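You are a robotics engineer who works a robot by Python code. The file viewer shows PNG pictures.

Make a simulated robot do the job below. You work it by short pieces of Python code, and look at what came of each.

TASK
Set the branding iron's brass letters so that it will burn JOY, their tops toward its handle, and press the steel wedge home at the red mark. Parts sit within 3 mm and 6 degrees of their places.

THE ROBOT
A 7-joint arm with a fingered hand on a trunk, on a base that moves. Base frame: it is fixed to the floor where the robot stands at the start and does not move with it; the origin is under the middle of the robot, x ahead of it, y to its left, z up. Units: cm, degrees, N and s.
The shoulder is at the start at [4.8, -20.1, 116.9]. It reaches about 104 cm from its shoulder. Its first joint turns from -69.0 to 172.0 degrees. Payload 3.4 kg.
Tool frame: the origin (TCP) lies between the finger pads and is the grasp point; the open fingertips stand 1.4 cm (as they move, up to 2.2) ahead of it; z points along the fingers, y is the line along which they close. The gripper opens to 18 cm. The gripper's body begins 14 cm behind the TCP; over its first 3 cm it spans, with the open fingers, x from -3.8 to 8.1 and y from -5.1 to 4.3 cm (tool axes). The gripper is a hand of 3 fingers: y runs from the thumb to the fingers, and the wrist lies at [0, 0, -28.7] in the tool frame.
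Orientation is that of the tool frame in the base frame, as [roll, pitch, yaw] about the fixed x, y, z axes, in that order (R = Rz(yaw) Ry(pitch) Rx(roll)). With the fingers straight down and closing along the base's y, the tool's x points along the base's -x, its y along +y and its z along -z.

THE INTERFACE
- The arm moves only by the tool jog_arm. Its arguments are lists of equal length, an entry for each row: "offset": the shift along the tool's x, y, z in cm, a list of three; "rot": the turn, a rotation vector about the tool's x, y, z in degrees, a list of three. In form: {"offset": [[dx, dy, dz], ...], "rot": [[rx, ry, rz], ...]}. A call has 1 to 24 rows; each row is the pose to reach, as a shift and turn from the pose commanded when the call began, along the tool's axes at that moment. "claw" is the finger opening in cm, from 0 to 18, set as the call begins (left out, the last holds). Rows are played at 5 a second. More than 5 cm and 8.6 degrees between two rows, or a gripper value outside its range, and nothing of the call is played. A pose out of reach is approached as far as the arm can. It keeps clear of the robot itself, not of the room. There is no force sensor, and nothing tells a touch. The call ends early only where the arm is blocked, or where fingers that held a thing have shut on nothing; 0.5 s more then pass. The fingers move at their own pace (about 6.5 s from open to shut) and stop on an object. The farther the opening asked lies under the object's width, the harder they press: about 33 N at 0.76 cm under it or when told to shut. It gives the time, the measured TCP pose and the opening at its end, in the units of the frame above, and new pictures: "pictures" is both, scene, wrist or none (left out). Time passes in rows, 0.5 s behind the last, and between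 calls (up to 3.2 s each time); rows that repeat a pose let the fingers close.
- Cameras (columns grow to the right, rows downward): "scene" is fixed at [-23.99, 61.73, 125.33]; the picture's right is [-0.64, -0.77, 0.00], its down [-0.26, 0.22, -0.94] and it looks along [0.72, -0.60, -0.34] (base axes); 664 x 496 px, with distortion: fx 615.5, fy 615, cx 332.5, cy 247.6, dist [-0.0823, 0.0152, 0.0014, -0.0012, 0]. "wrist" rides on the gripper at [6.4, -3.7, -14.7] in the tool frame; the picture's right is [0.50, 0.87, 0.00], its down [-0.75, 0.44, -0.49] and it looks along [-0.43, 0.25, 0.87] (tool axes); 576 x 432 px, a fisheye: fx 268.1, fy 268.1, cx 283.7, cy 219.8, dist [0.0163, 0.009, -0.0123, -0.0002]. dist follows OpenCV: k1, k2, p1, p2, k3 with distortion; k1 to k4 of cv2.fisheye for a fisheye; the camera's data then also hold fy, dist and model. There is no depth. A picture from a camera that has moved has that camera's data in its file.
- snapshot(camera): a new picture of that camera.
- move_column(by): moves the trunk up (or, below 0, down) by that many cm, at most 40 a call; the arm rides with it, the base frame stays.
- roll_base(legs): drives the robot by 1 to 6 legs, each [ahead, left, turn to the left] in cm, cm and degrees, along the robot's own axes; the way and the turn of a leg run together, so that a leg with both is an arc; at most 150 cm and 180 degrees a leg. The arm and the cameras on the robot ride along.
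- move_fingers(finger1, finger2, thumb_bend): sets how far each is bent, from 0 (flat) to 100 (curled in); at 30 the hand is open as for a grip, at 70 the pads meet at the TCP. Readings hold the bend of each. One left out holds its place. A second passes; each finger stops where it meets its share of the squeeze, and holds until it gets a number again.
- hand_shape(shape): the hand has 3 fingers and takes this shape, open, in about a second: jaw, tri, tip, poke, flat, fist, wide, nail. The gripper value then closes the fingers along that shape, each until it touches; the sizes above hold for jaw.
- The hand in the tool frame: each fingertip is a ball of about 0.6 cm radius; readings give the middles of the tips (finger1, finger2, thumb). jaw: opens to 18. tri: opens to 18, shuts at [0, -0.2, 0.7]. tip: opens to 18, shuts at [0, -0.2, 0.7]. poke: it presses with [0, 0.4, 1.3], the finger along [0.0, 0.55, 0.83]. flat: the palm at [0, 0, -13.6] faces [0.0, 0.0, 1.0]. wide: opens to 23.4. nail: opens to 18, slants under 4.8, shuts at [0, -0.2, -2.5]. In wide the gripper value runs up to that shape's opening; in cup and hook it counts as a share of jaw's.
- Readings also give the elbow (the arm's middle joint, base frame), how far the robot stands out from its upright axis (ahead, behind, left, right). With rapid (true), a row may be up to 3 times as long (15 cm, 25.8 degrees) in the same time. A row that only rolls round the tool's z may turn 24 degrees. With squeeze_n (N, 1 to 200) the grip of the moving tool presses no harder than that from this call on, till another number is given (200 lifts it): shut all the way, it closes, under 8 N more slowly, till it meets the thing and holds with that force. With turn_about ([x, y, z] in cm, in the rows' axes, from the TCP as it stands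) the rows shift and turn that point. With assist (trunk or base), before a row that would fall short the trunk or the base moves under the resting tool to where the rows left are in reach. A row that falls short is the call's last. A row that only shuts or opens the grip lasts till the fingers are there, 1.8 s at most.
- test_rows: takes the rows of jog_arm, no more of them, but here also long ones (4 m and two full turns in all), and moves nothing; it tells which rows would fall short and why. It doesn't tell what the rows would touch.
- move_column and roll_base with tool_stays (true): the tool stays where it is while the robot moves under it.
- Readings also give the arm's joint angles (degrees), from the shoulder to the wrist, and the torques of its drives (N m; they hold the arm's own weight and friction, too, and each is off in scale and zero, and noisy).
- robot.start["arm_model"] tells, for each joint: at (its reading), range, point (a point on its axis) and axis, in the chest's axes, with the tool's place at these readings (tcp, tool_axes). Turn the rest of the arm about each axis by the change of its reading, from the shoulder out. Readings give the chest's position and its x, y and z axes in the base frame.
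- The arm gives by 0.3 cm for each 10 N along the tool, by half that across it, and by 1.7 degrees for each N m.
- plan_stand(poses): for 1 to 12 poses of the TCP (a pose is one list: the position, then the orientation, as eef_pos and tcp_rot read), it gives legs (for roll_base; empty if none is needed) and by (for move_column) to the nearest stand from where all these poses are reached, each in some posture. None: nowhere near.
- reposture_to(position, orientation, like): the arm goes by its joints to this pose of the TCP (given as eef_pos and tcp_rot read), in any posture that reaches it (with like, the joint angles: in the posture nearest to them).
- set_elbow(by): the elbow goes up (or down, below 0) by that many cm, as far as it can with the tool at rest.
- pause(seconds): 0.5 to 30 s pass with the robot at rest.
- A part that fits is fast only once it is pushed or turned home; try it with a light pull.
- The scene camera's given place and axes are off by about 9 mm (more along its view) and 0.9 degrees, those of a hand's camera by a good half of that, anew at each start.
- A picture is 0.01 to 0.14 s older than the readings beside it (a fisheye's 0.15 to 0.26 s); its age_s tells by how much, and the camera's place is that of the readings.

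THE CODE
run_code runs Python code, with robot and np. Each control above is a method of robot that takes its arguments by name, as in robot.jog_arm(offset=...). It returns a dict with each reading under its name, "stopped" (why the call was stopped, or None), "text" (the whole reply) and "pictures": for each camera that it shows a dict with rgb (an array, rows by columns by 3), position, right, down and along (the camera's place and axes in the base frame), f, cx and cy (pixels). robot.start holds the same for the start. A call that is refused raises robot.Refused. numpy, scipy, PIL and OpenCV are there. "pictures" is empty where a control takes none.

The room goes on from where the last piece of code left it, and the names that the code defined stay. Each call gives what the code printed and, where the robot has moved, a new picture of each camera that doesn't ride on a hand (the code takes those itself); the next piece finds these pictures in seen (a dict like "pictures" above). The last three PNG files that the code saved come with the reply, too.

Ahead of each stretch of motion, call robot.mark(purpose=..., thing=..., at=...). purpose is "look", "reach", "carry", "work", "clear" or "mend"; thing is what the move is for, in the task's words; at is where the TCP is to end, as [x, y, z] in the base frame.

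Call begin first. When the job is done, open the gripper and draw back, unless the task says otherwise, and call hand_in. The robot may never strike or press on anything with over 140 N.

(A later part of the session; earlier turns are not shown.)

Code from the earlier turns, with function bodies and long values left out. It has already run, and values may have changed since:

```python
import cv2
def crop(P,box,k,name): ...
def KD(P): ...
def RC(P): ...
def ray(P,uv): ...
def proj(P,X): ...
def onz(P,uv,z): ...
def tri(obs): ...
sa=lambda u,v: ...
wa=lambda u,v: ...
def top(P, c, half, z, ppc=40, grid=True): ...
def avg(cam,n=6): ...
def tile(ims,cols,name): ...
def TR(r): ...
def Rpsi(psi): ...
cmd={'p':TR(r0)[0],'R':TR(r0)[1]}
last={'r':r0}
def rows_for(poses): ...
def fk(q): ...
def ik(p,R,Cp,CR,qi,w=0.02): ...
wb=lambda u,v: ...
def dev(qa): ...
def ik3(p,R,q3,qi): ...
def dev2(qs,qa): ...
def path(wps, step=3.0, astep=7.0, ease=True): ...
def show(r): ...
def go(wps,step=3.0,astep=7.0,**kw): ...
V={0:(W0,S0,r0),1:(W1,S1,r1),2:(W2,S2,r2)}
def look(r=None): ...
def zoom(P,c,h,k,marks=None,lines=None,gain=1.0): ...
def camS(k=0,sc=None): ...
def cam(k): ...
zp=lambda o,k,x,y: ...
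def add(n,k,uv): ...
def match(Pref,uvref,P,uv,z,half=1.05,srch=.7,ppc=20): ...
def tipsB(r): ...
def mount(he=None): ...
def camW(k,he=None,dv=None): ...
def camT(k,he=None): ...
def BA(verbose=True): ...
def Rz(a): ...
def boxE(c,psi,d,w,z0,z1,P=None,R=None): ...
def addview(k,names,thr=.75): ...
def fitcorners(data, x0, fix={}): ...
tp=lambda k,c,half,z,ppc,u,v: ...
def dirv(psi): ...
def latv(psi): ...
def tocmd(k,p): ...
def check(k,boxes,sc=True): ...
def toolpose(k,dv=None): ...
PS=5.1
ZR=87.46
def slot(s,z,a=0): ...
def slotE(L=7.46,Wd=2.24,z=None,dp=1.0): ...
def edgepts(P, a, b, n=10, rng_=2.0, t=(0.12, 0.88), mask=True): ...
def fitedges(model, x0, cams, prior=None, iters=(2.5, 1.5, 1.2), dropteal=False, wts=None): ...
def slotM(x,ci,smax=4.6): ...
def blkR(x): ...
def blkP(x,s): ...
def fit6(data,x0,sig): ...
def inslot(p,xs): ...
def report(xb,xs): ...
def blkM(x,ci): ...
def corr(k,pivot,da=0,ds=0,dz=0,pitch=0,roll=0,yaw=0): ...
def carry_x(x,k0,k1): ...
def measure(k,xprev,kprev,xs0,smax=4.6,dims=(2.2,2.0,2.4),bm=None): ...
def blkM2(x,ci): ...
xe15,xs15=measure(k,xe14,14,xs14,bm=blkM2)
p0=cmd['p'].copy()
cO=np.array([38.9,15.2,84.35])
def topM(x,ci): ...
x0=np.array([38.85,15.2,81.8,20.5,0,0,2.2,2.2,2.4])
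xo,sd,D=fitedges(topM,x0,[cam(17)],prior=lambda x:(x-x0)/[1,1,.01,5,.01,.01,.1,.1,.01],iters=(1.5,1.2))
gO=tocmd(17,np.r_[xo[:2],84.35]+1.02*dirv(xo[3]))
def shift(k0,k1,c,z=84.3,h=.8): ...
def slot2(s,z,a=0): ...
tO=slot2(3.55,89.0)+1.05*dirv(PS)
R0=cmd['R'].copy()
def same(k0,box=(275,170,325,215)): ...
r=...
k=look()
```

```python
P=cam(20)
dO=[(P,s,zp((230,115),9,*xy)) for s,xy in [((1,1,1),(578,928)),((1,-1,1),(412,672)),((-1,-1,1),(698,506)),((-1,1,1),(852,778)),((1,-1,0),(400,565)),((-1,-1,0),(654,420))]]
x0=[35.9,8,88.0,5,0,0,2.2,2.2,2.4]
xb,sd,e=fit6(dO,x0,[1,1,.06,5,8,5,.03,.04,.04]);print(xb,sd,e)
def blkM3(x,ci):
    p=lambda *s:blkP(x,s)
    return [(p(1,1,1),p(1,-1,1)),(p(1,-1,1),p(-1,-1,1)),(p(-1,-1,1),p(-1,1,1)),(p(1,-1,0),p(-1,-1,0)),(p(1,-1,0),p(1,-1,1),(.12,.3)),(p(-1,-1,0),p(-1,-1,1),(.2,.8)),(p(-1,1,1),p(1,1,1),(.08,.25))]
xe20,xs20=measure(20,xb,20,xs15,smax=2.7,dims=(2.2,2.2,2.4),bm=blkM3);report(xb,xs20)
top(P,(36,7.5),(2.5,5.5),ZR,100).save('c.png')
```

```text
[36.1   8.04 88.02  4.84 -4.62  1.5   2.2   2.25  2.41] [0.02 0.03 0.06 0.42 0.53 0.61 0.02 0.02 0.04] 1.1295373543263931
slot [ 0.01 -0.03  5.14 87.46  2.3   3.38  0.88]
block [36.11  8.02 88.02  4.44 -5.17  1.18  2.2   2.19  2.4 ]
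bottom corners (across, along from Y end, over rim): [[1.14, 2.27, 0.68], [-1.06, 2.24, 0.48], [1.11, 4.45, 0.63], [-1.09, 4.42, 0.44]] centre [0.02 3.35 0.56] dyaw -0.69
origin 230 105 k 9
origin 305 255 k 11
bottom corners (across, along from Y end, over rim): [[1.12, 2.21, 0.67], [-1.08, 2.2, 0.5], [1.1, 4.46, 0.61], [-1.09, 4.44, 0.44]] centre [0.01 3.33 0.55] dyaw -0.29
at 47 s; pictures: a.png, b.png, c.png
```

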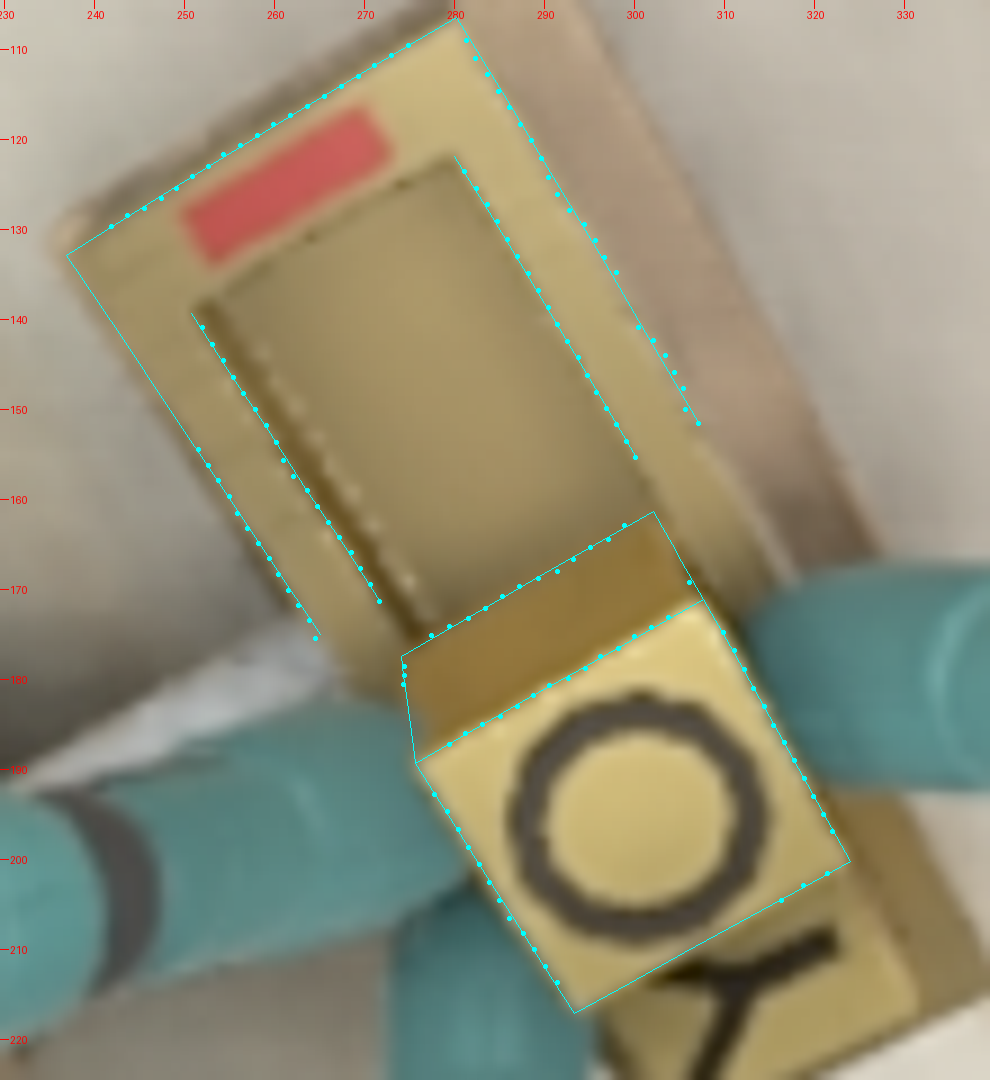

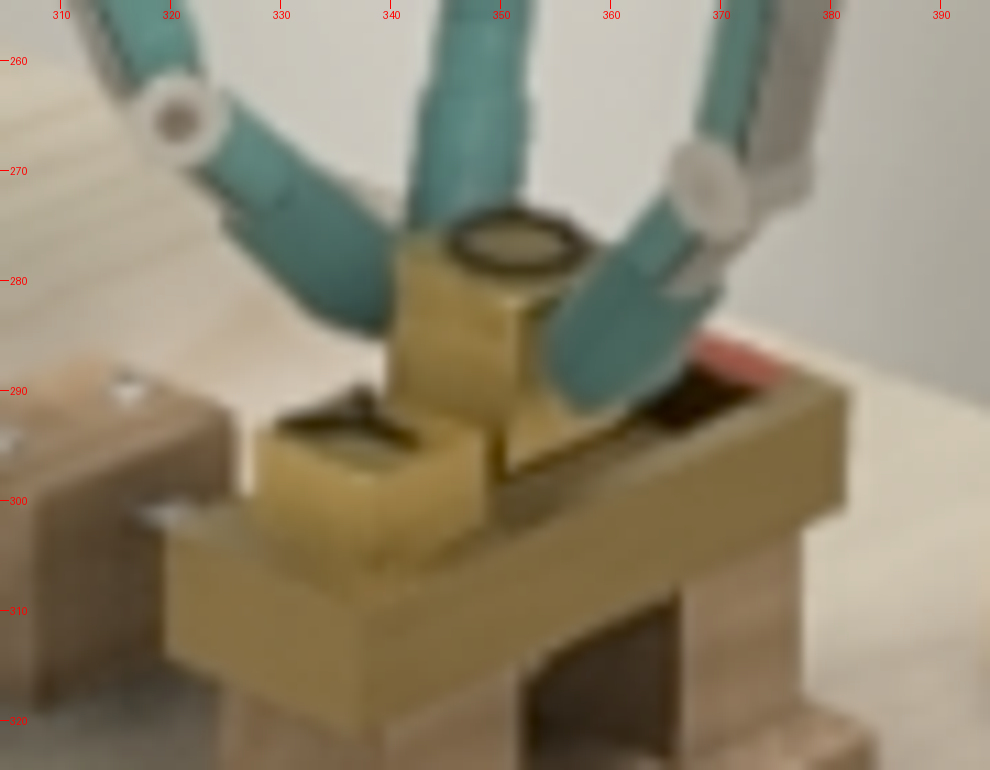

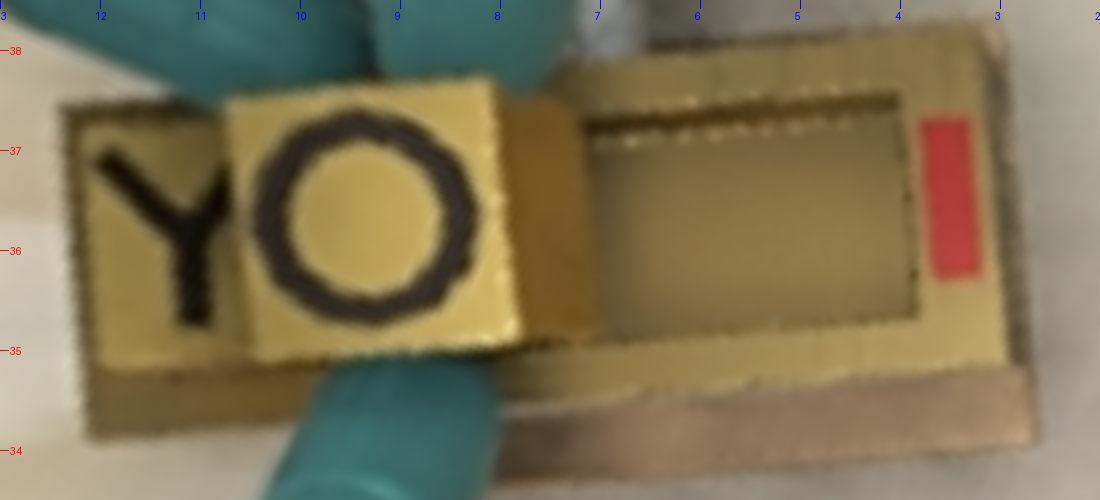

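```python
p,R=corr(20,xe20[:3],da=0,ds=.1,dz=-.42,pitch=4.3,roll=-1.1,yaw=.4)
r=go([(p,R,.2)],astep=1.1);r=robot.pause(seconds=.5);last['r']=r
k=look();xe21,xs21=measure(k,xe20,20,xs20,smax=2.7,dims=(2.2,2.2,2.4),bm=blkM3)
```

```text
t 47.9 pos [37.21, 8.07, 90.0] rot [178.6, -4.3, -144.6] w 1.64 bend [61.0, 69.0, 68.0] 
 tips [[2.33, 1.28, 0.92], [-0.65, 0.41, 0.68], [0.06, -0.79, 0.62]] 
 q [123.4, 24.9, -121.0, 110.2, -66.9, 68.2, 127.1] tau [20.9, 0.36, 8.13, -3.2, 0.76, -0.11, 0.02] stopped None
 cmd [37.19  7.99 90.1 ]
view 21
slot [-0.1  -0.02  5.03 87.46  2.29  3.34  0.88]
block [36.12  7.96 87.53  4.82 -1.76 -0.02  2.21  2.19  2.39]
bottom corners (across, along from Y end, over rim): [[1.24, 2.31, 0.1], [-0.97, 2.3, 0.03], [1.23, 4.5, 0.1], [-0.97, 4.49, 0.03]] centre [0.13 3.4  0.07] dyaw -0.21
origin 230 105 k 9
origin 305 255 k 11
at 48 s; pictures: scene, a.png, b.png
```

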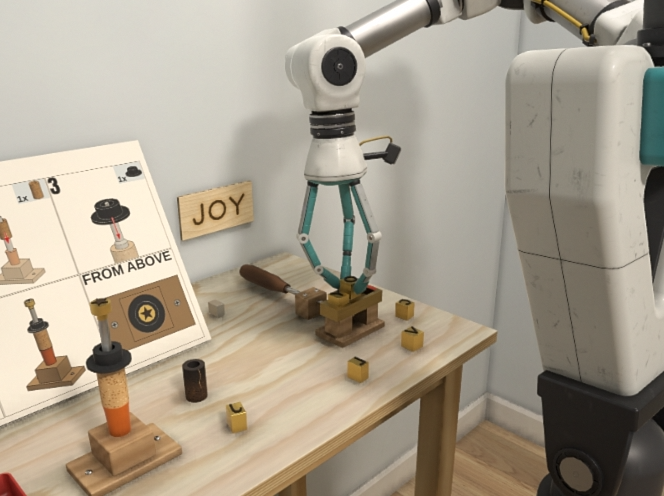

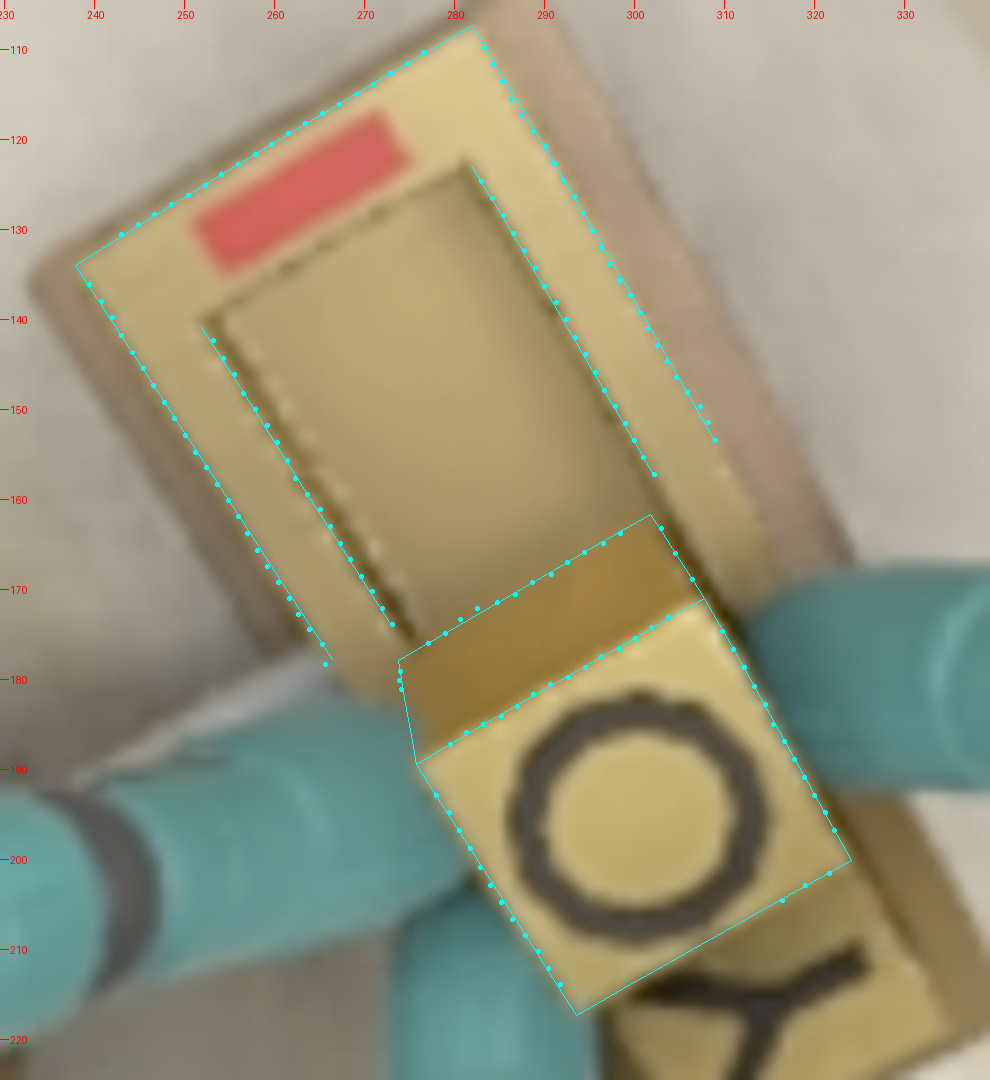

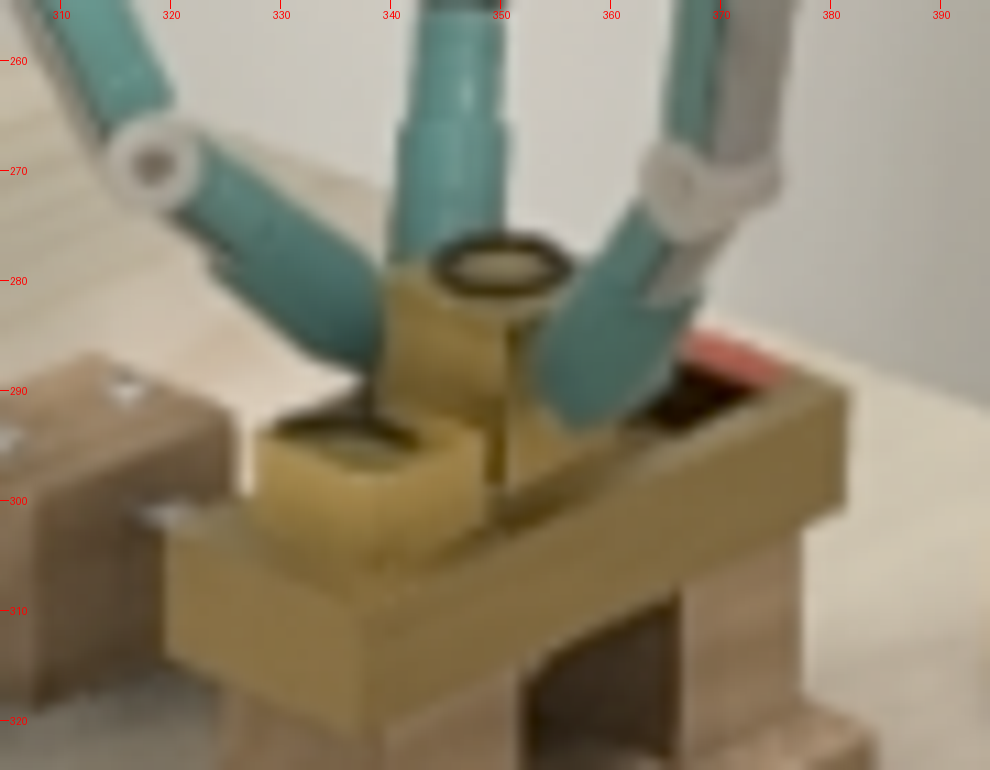

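```python
p,R=corr(21,xe21[:3],da=-.11,dz=-.06)
r=go([(p,R,.07),(p+[0,0,-.45],R,.12)])
k=look();xe22,xs22=measure(k,xe21,21,xs21,smax=2.7,dims=(2.2,2.2,2.4),bm=blkM3)
```

```text
t 49.9 pos [37.1, 8.01, 89.63] rot [178.8, -4.5, -144.7] w 1.63 bend [61.0, 69.0, 68.0] 
 tips [[2.33, 1.28, 0.92], [-0.65, 0.37, 0.55], [0.06, -0.79, 0.62]] 
 q [123.0, 24.9, -121.2, 110.4, -67.4, 67.8, 127.5] tau [20.55, 0.27, 7.77, -2.54, 0.74, -0.19, 0.08] stopped None
 cmd [37.08  7.98 89.59]
view 22
slot [-0.06 -0.03  5.01 87.46  2.29  3.34  0.88]
block [36.03  7.9  87.14  4.43 -1.12 -0.26  2.21  2.19  2.39]
bottom corners (across, along from Y end, over rim): [[1.11, 2.38, -0.3], [-1.1, 2.36, -0.34], [1.09, 4.57, -0.29], [-1.12, 4.55, -0.33]] centre [-0.01  3.47 -0.32] dyaw -0.58
origin 230 105 k 9
origin 305 255 k 11
at 50 s; pictures: scene, a.png, b.png
```

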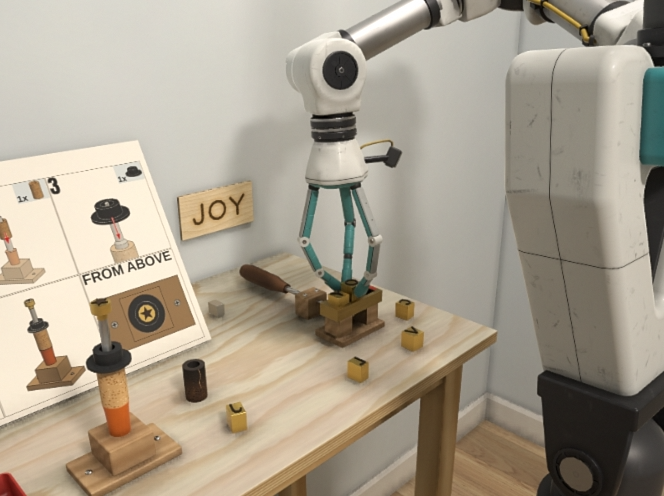

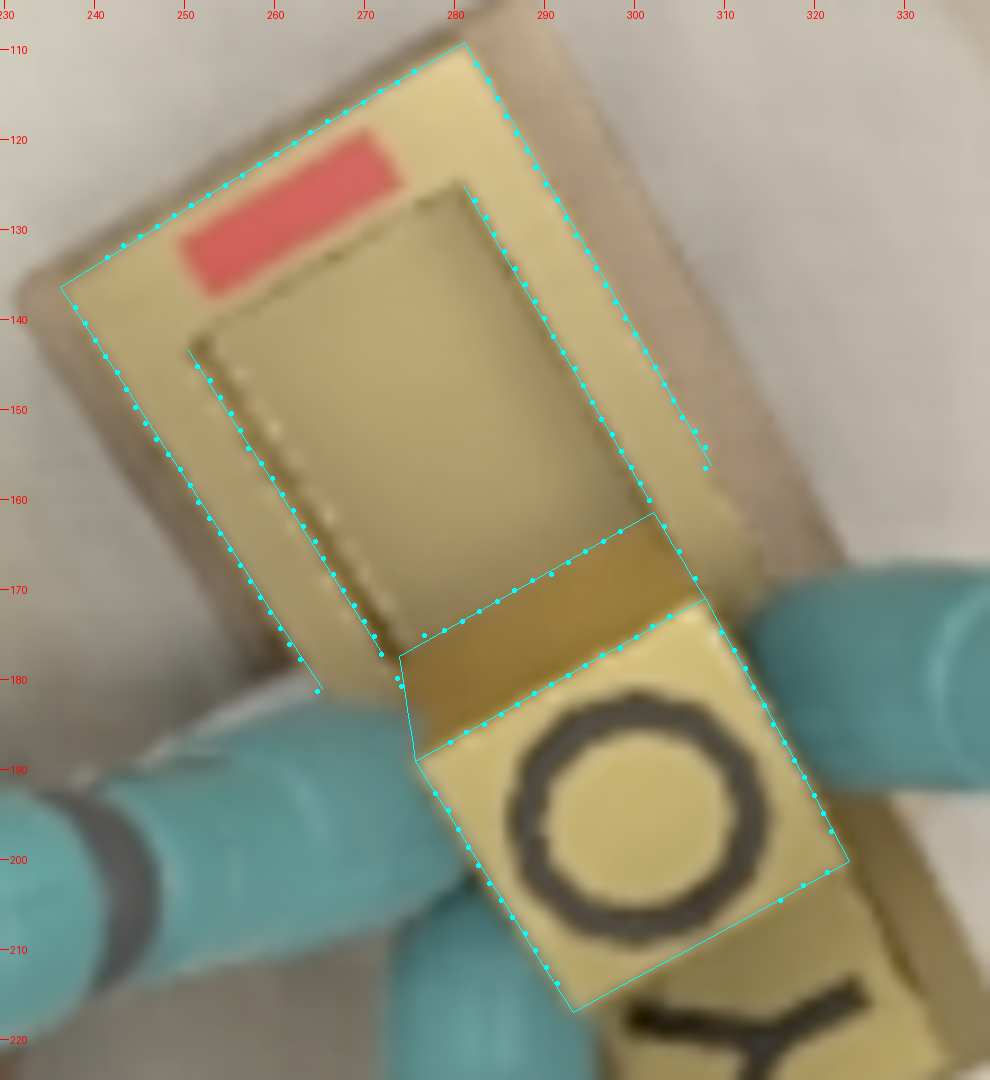

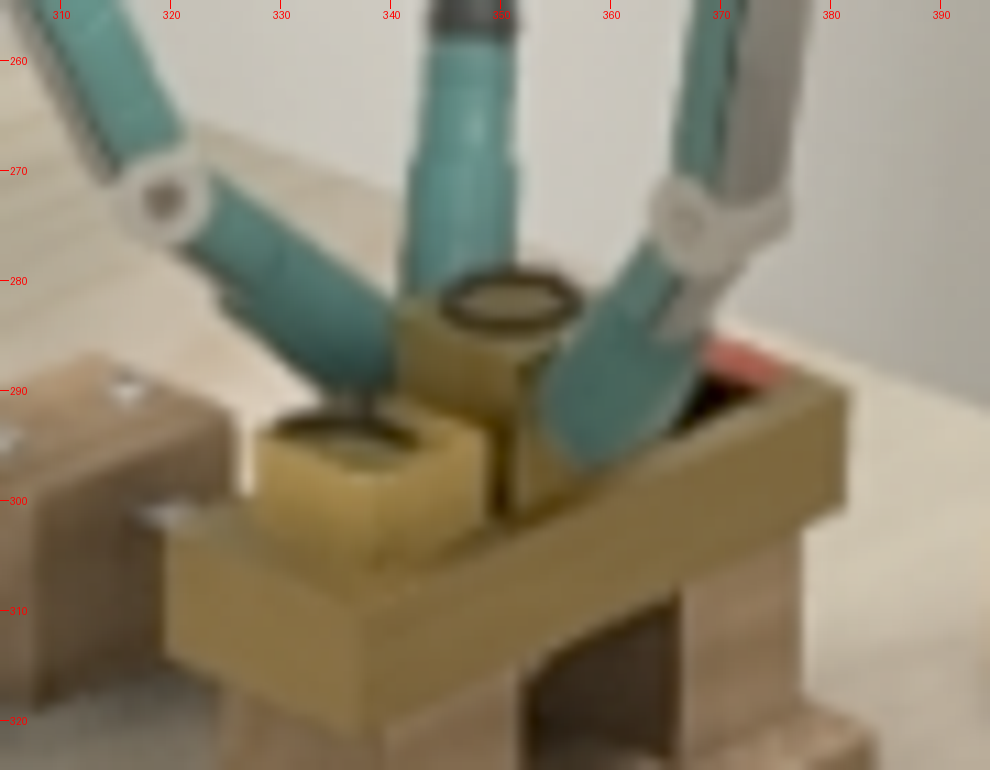

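```python
p,R=corr(22,xe22[:3],dz=-.45,ds=-.1)
p2=p+.42*latv(PS)+[0,0,-.05]
r=go([(p,R,.16),(p2,R,.14),(p2+[0,0,-.15],R,.1)])
k=look();xe23,xs23=measure(k,xe22,22,xs22,smax=2.7,dims=(2.2,2.2,2.4),bm=blkM3)
```

```text
t 51.8 pos [37.07, 8.53, 89.04] rot [178.8, -4.5, -144.7] w 1.63 bend [61.0, 70.0, 68.0] 
 tips [[2.33, 1.28, 0.92], [-0.74, 0.28, 0.56], [0.06, -0.79, 0.62]] 
 q [122.4, 23.9, -121.3, 110.0, -67.8, 67.3, 128.1] tau [20.89, 0.73, 8.37, -2.5, 0.85, -0.58, 0.09] stopped None
 cmd [37.04  8.5  88.94]
view 23
slot [-0.07 -0.04  5.04 87.46  2.29  3.35  0.88]
block [35.95  8.34 86.54  4.76 -0.22  0.75  2.21  2.18  2.4 ]
bottom corners (across, along from Y end, over rim): [[1.08, 1.94, -0.9], [-1.13, 1.93, -0.91], [1.07, 4.12, -0.93], [-1.14, 4.11, -0.94]] centre [-0.03  3.03 -0.92] dyaw -0.28
origin 230 105 k 9
origin 305 255 k 11
at 52 s; pictures: scene, a.png, b.png
```

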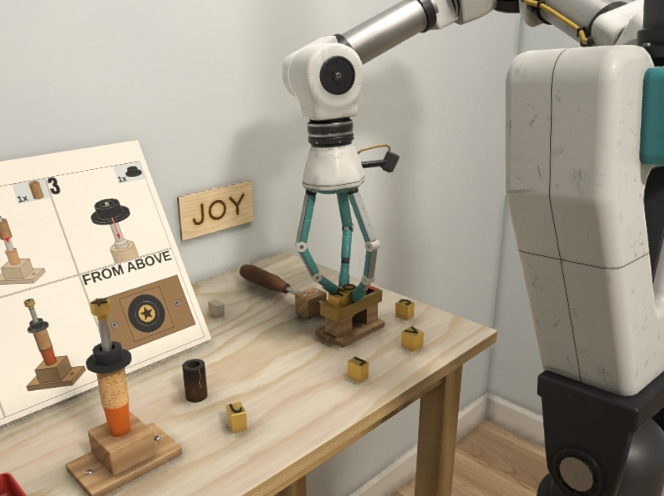

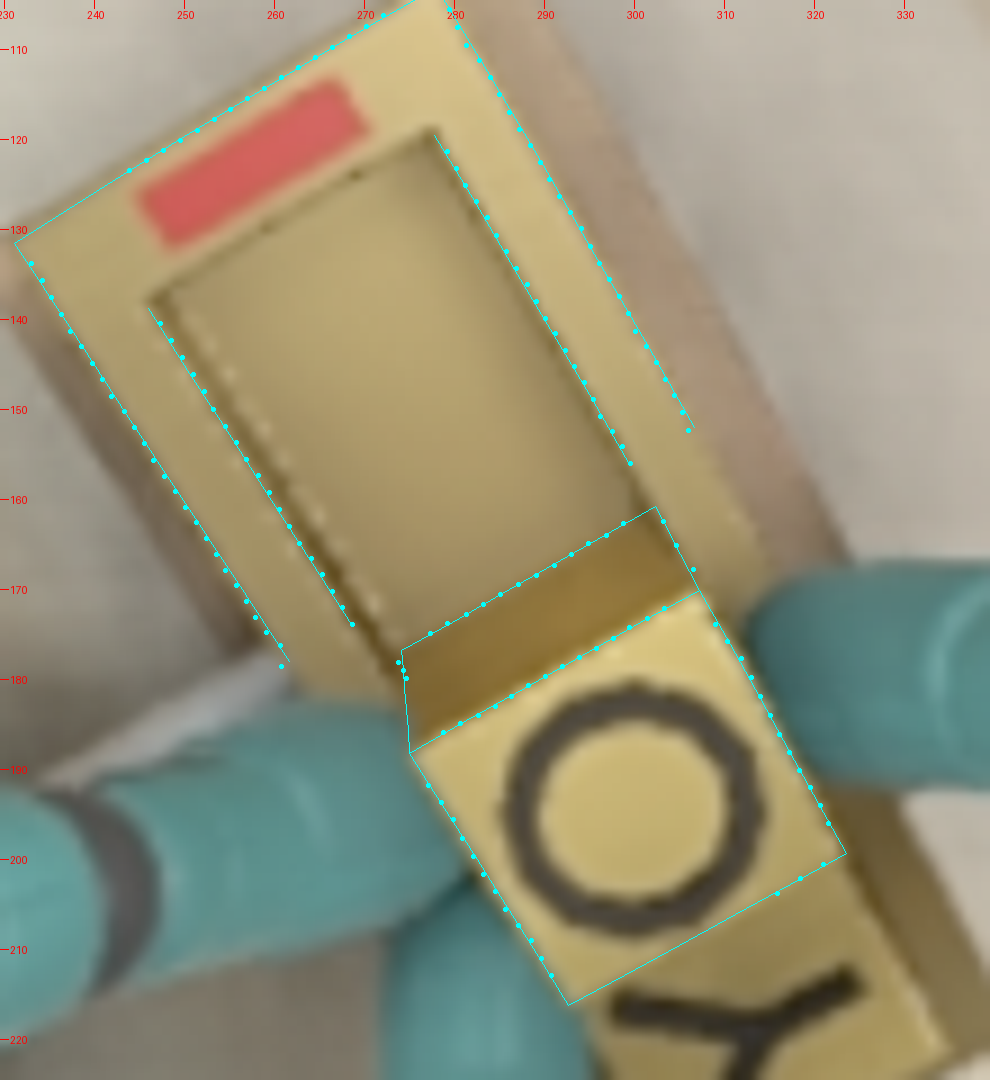

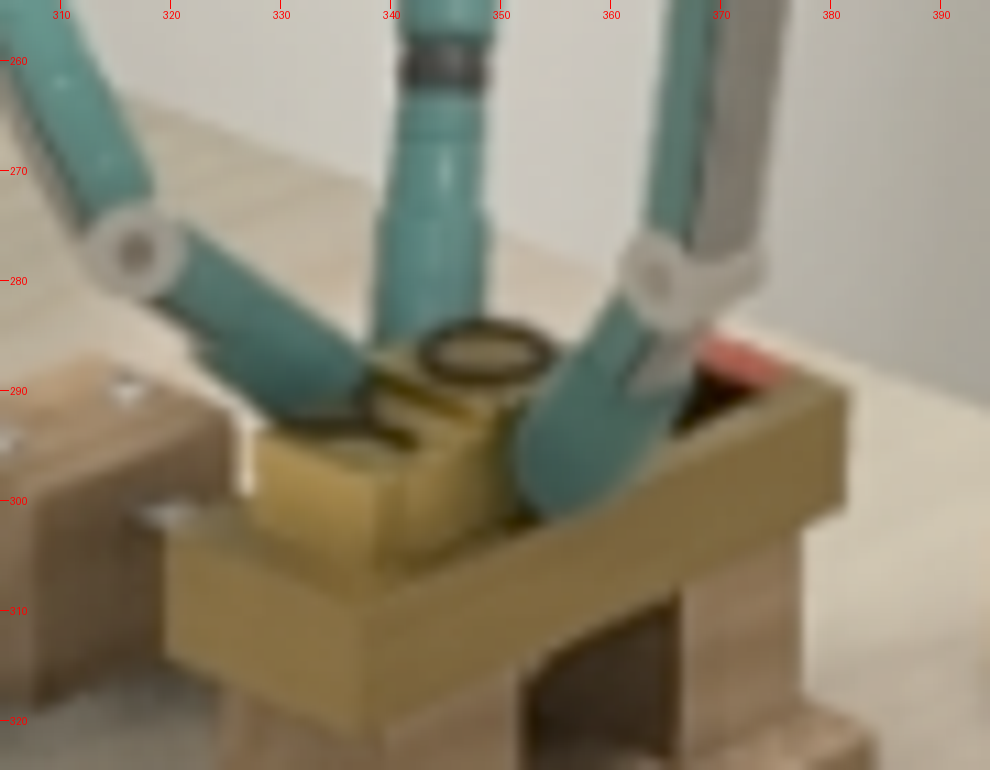

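```python
r=go([(cmd['p']-.05*latv(PS)+[0,0,-.15],cmd['R'],.1)])
robot.mark(purpose='clear',thing='brass letter O',at=(cmd['p']+[0,0,2.8]).tolist())
r=robot.move_fingers(finger1=58.5,finger2=66.5,thumb_bend=58);show(r)
p0=cmd['p'].copy()
r=go([(p0+[0,0,1.0],cmd['R'],.5),(p0+[0,0,2.8],Rpsi(-55),.8)])
k=look();zoom(cam(k),(285,150),(60,70),8,gain=1.3).save('a.png');zoom(camS(k),(350,290),(45,35),11,gain=1.4).save('b.png')
print('star top',tri([(cam('s'),(101,302)),(cam(0),wa(1092,510)),(cam(1),wa(1043,505))]))
print('collar',tri([(cam('s'),(108,357)),(cam(0),wa(1064,484)),(cam(3),wa(372,812))]))
print('tube',tri([(cam('s'),(194,365)),(cam(1),wa(885,434)),(cam(3),wa(378,668))]))
```

```text
t 52.4 pos [37.05, 8.54, 89.0] rot [178.7, -4.5, -144.7] w 1.62 bend [61.0, 70.0, 68.0] 
 tips [[2.33, 1.28, 0.92], [-0.74, 0.28, 0.56], [0.06, -0.79, 0.62]] 
 q [122.3, 23.9, -121.3, 110.0, -67.8, 67.3, 128.1] tau [18.76, -0.44, 7.05, -2.14, 0.86, -0.52, 0.01] stopped None
 cmd [37.04  8.45 88.79]
t 53.8 pos [37.04, 8.62, 88.91] rot [178.6, -4.2, -144.6] w 4.01 bend [59.0, 68.0, 58.0] 
 tips [[2.73, 1.46, 0.85], [-1.09, 0.5, 0.61], [0.01, -3.26, 0.73]] 
 q [122.3, 24.0, -121.2, 110.1, -67.9, 67.0, 128.1] tau [19.28, 1.09, 5.46, -1.93, 0.28, 0.43, 0.01] stopped None
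t 55.2 pos [37.09, 8.39, 91.67] rot [179.9, 0.1, -144.9] w 4.41 bend [58.0, 66.0, 57.0] 
 tips [[2.93, 1.7, 0.74], [-1.42, 0.76, 0.67], [-0.04, -3.54, 0.71]] 
 q [126.6, 25.7, -120.7, 113.9, -69.1, 65.7, 130.9] tau [20.17, 0.17, 7.45, -3.17, 0.49, -0.25, 0.05] stopped None
 cmd [37.04  8.45 91.59]
view 24
origin 225 80 k 8
origin 305 255 k 11
star top (array([30.05, 44.04, 99.8 ]), [array([3. , 3.1]), array([0.2, 0.7]), array([0.3, 1.1])])
collar (array([30.12, 44.3 , 94.17]), [array([1.3, 1.4]), array([-0. ,  0.3]), array([-0.4,  0.5])])
tube (array([36.08, 32.64, 86.04]), [array([0.5, 0.2]), array([0.2, 0.4]), array([ 0.1, -0.3])])
at 55 s; pictures: scene, a.png, b.png
```

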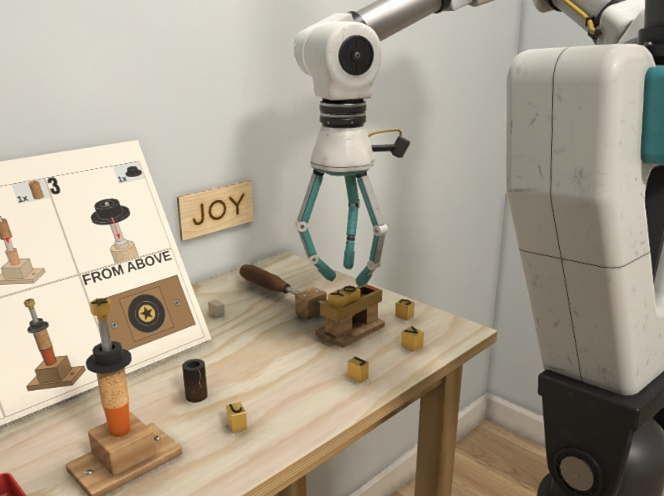

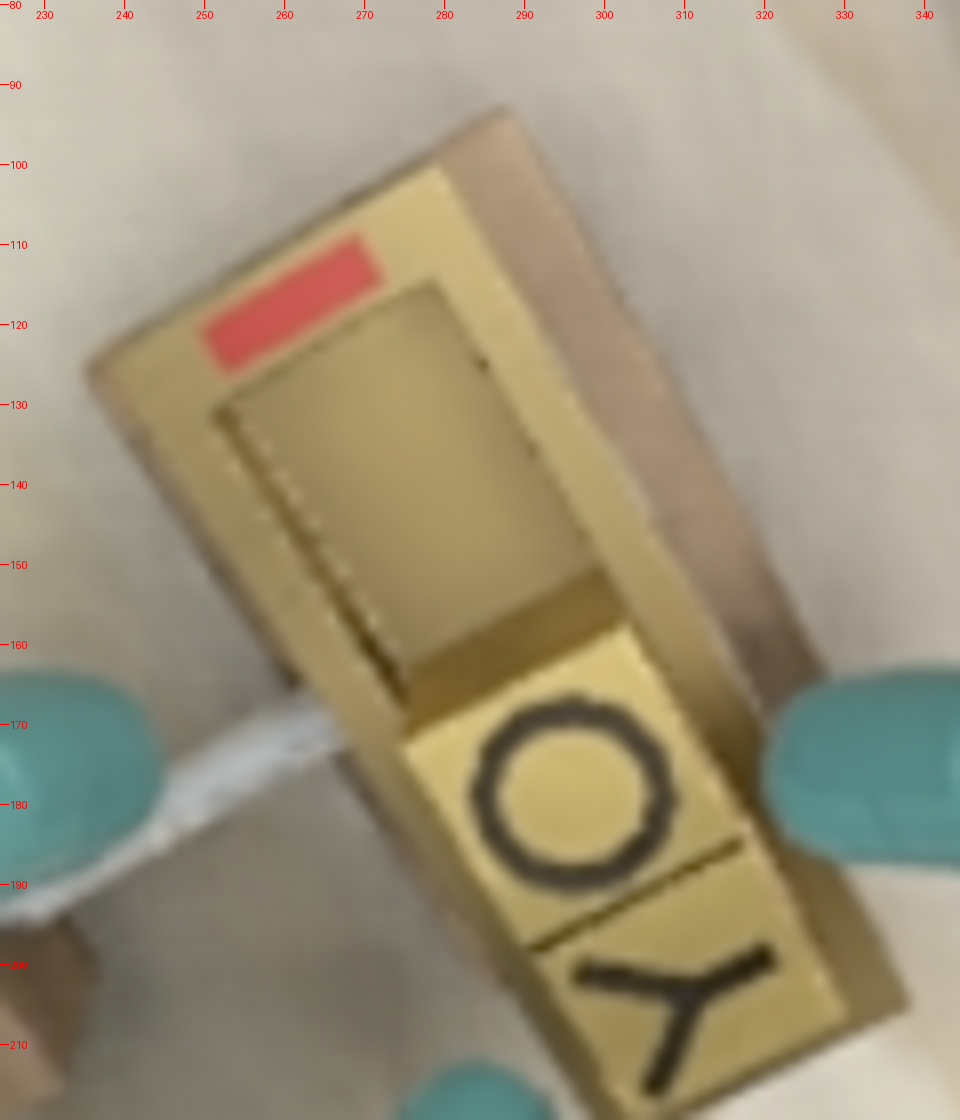

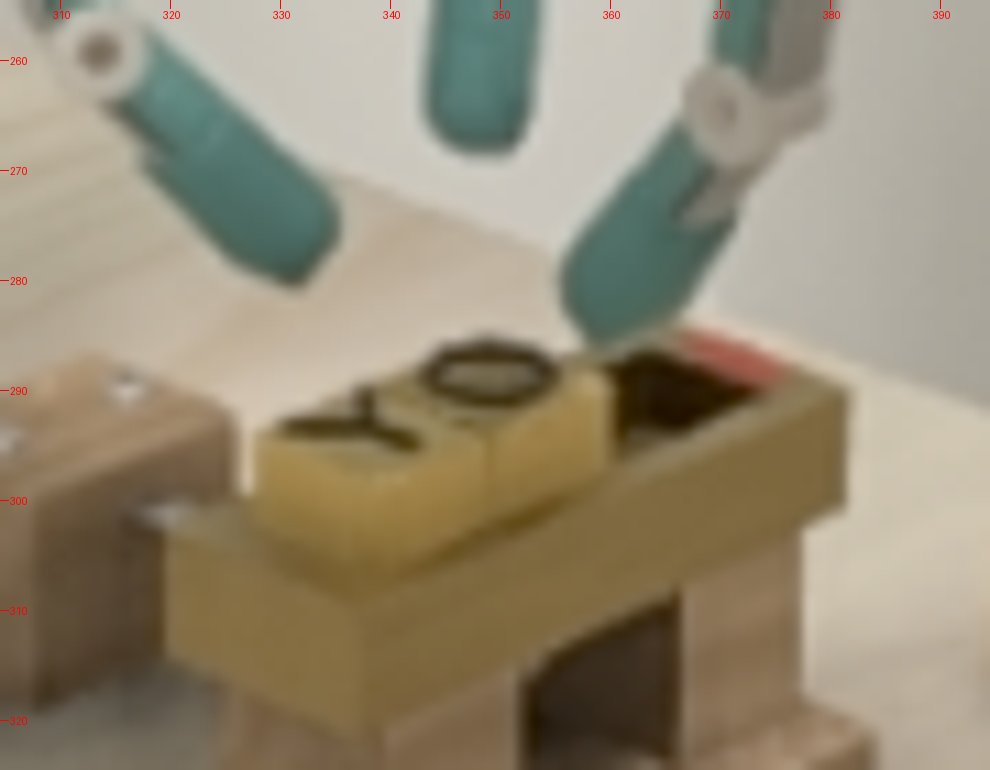

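```python
cJ=np.array([27.95,32.25,84.45]);gJ=cJ-1.03*dirv(-16)
robot.mark(purpose='reach',thing='brass letter J',at=gJ.tolist())
r=go([(np.array([35.5,12,92]),Rpsi(-50),1.5),(gJ+[.8,-2.5,6],Rpsi(-18),2.8),(gJ+[0,0,3.6],Rpsi(-16),1.2),(gJ+[0,0,2.6],Rpsi(-16),.5)],squeeze_n=10)
r=robot.move_fingers(finger1=66.5);last['r']=r;show(r)
k=look();check(k,[(cJ,-16,2.2,1.7,81.8,84.2)])
```

```text
t 59.8 pos [27.03, 32.48, 87.17] rot [179.9, 0.0, -106.2] w 4.41 bend [58.0, 66.0, 57.0] 
 tips [[2.93, 1.7, 0.74], [-1.42, 0.76, 0.67], [-0.04, -3.54, 0.71]] 
 q [117.9, -11.6, -109.9, 96.4, -68.8, 64.8, 115.3] tau [18.76, 5.97, 7.82, -3.36, 0.52, -0.27, 0.04] stopped None
 cmd [26.96 32.53 87.05]
t 60.9 pos [27.11, 32.53, 87.08] rot [179.9, 0.0, -106.2] w 3.02 bend [66.0, 66.0, 57.0] 
 tips [[1.37, 0.75, 0.74], [-1.42, 0.76, 0.67], [-0.04, -3.54, 0.71]] 
 q [117.9, -11.7, -109.9, 96.3, -68.8, 64.8, 115.3] tau [18.98, 5.78, 8.01, -3.35, 0.55, -0.22, 0.04] stopped None
view 25
tool [27.06 32.56 87.07] [ 179.88    0.03 -106.15]
origin 210 140 k 8
origin 188 362 k 11
at 61 s; pictures: scene, a.png, b.png
```

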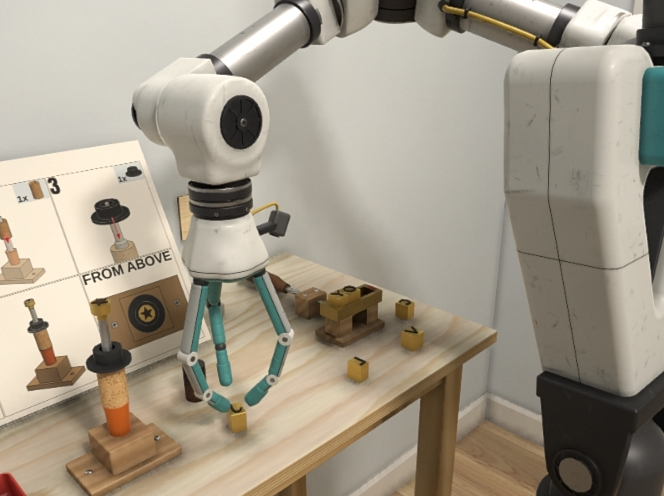

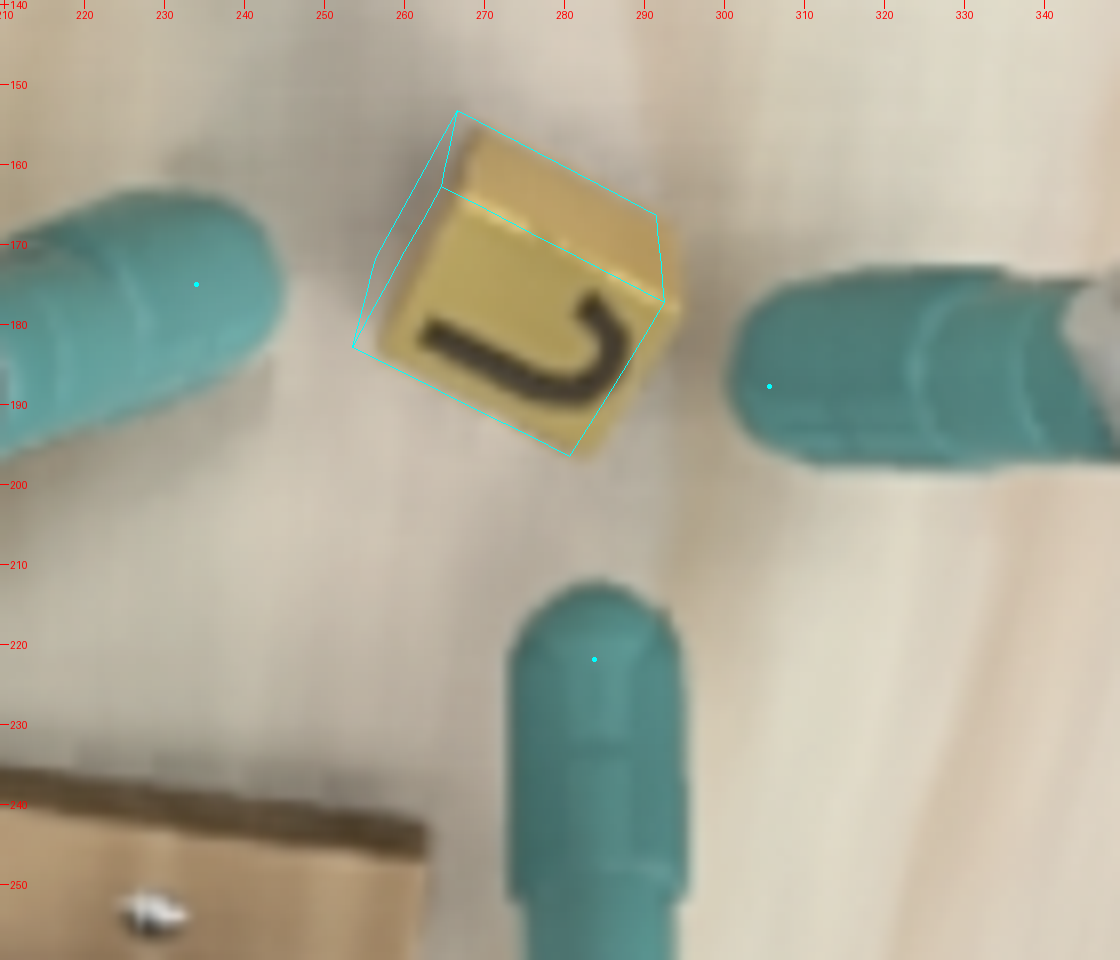

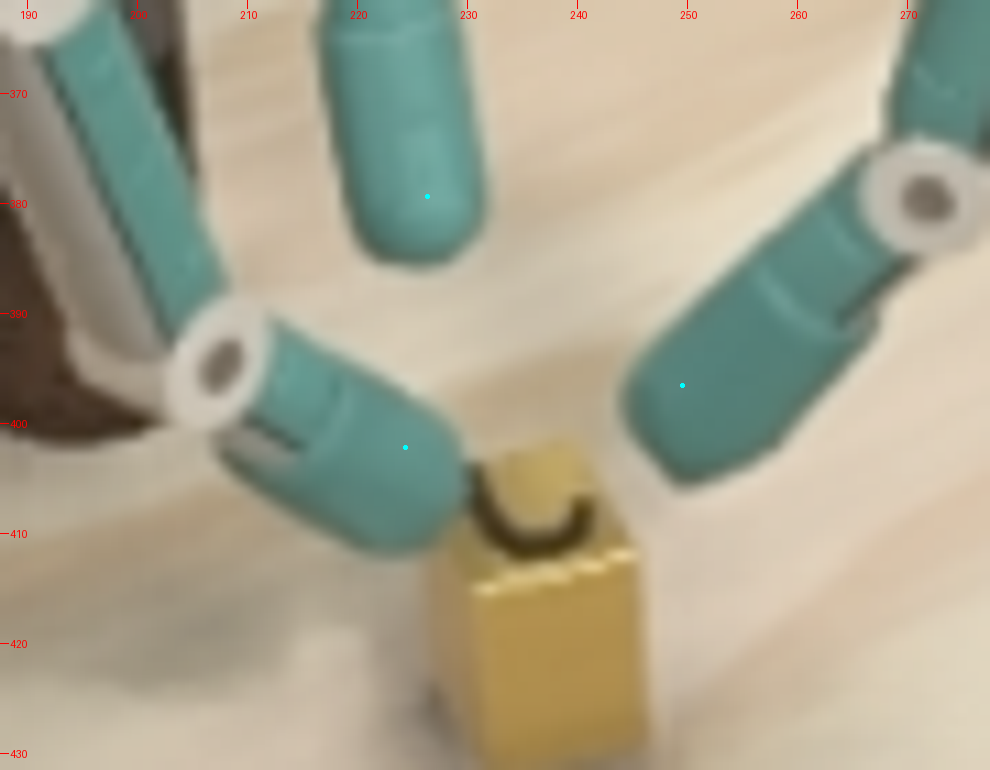

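```python
dJ=[(cam(25),s,zp((210,140),8,*xy)) for s,xy in [((1,1,1),(376,354)),((1,-1,1),(459,194)),((-1,-1,1),(686,308)),((-1,1,1),(589,466)),((1,-1,0),(474,121)),((-1,-1,0),(680,224))]]
fj,e=fitcorners(dJ,[28,32,-16,2.2,1.7,81.8,84.2],{6:84.2});print(fj,e)
gJ=tocmd(25,np.r_[fj[:2],84.4]-1.06*dirv(fj[2]));gJ[2]=84.42;print(gJ)
r=go([(gJ+[0,0,1.7],Rpsi(fj[2]),.5),(gJ+[0,0,.25],Rpsi(fj[2]),.5),(gJ,Rpsi(fj[2]),.2)])
k=look()
if shift(25,k,fj[:2],h=.7):
    r=robot.move_fingers(finger1=70,finger2=70,thumb_bend=63.5);last['r']=r;show(r)
    k=look()
check(k,[(fj[:2],fj[2],2.2,1.7,81.8,84.2)])
```

```text
[ 27.75  32.27 -15.43   2.21   1.71  81.92  84.2 ] 0.43797968729018066
[26.63 32.53 84.42]
t 62.9 pos [26.71, 32.53, 84.48] rot [179.9, 0.0, -105.5] w 2.99 bend [66.0, 66.0, 57.0] 
 tips [[1.37, 0.75, 0.74], [-1.42, 0.76, 0.67], [-0.04, -3.54, 0.71]] 
 q [115.9, -12.9, -112.1, 96.3, -70.8, 62.7, 116.0] tau [19.19, 5.72, 7.84, -2.8, 0.45, -0.3, 0.08] stopped None
 cmd [26.63 32.53 84.42]
view 26
shift [-0.1  -0.05] 0.9813447
t 64.2 pos [26.71, 32.52, 84.51] rot [179.9, 0.0, -105.5] w 1.58 bend [70.0, 69.0, 62.0] 
 tips [[0.58, 0.4, 0.82], [-0.58, 0.37, 0.83], [0.04, -2.6, 0.7]] 
 q [115.9, -12.9, -112.0, 96.3, -70.8, 62.7, 116.1] tau [18.31, 5.35, 7.72, -3.1, 0.41, -0.21, 0.06] stopped None
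view 27
tool [26.7  32.51 84.53] [ 179.91    0.01 -105.55]
origin 210 140 k 8
origin 192 385 k 11
at 64 s; pictures: scene, a.png, b.png
```

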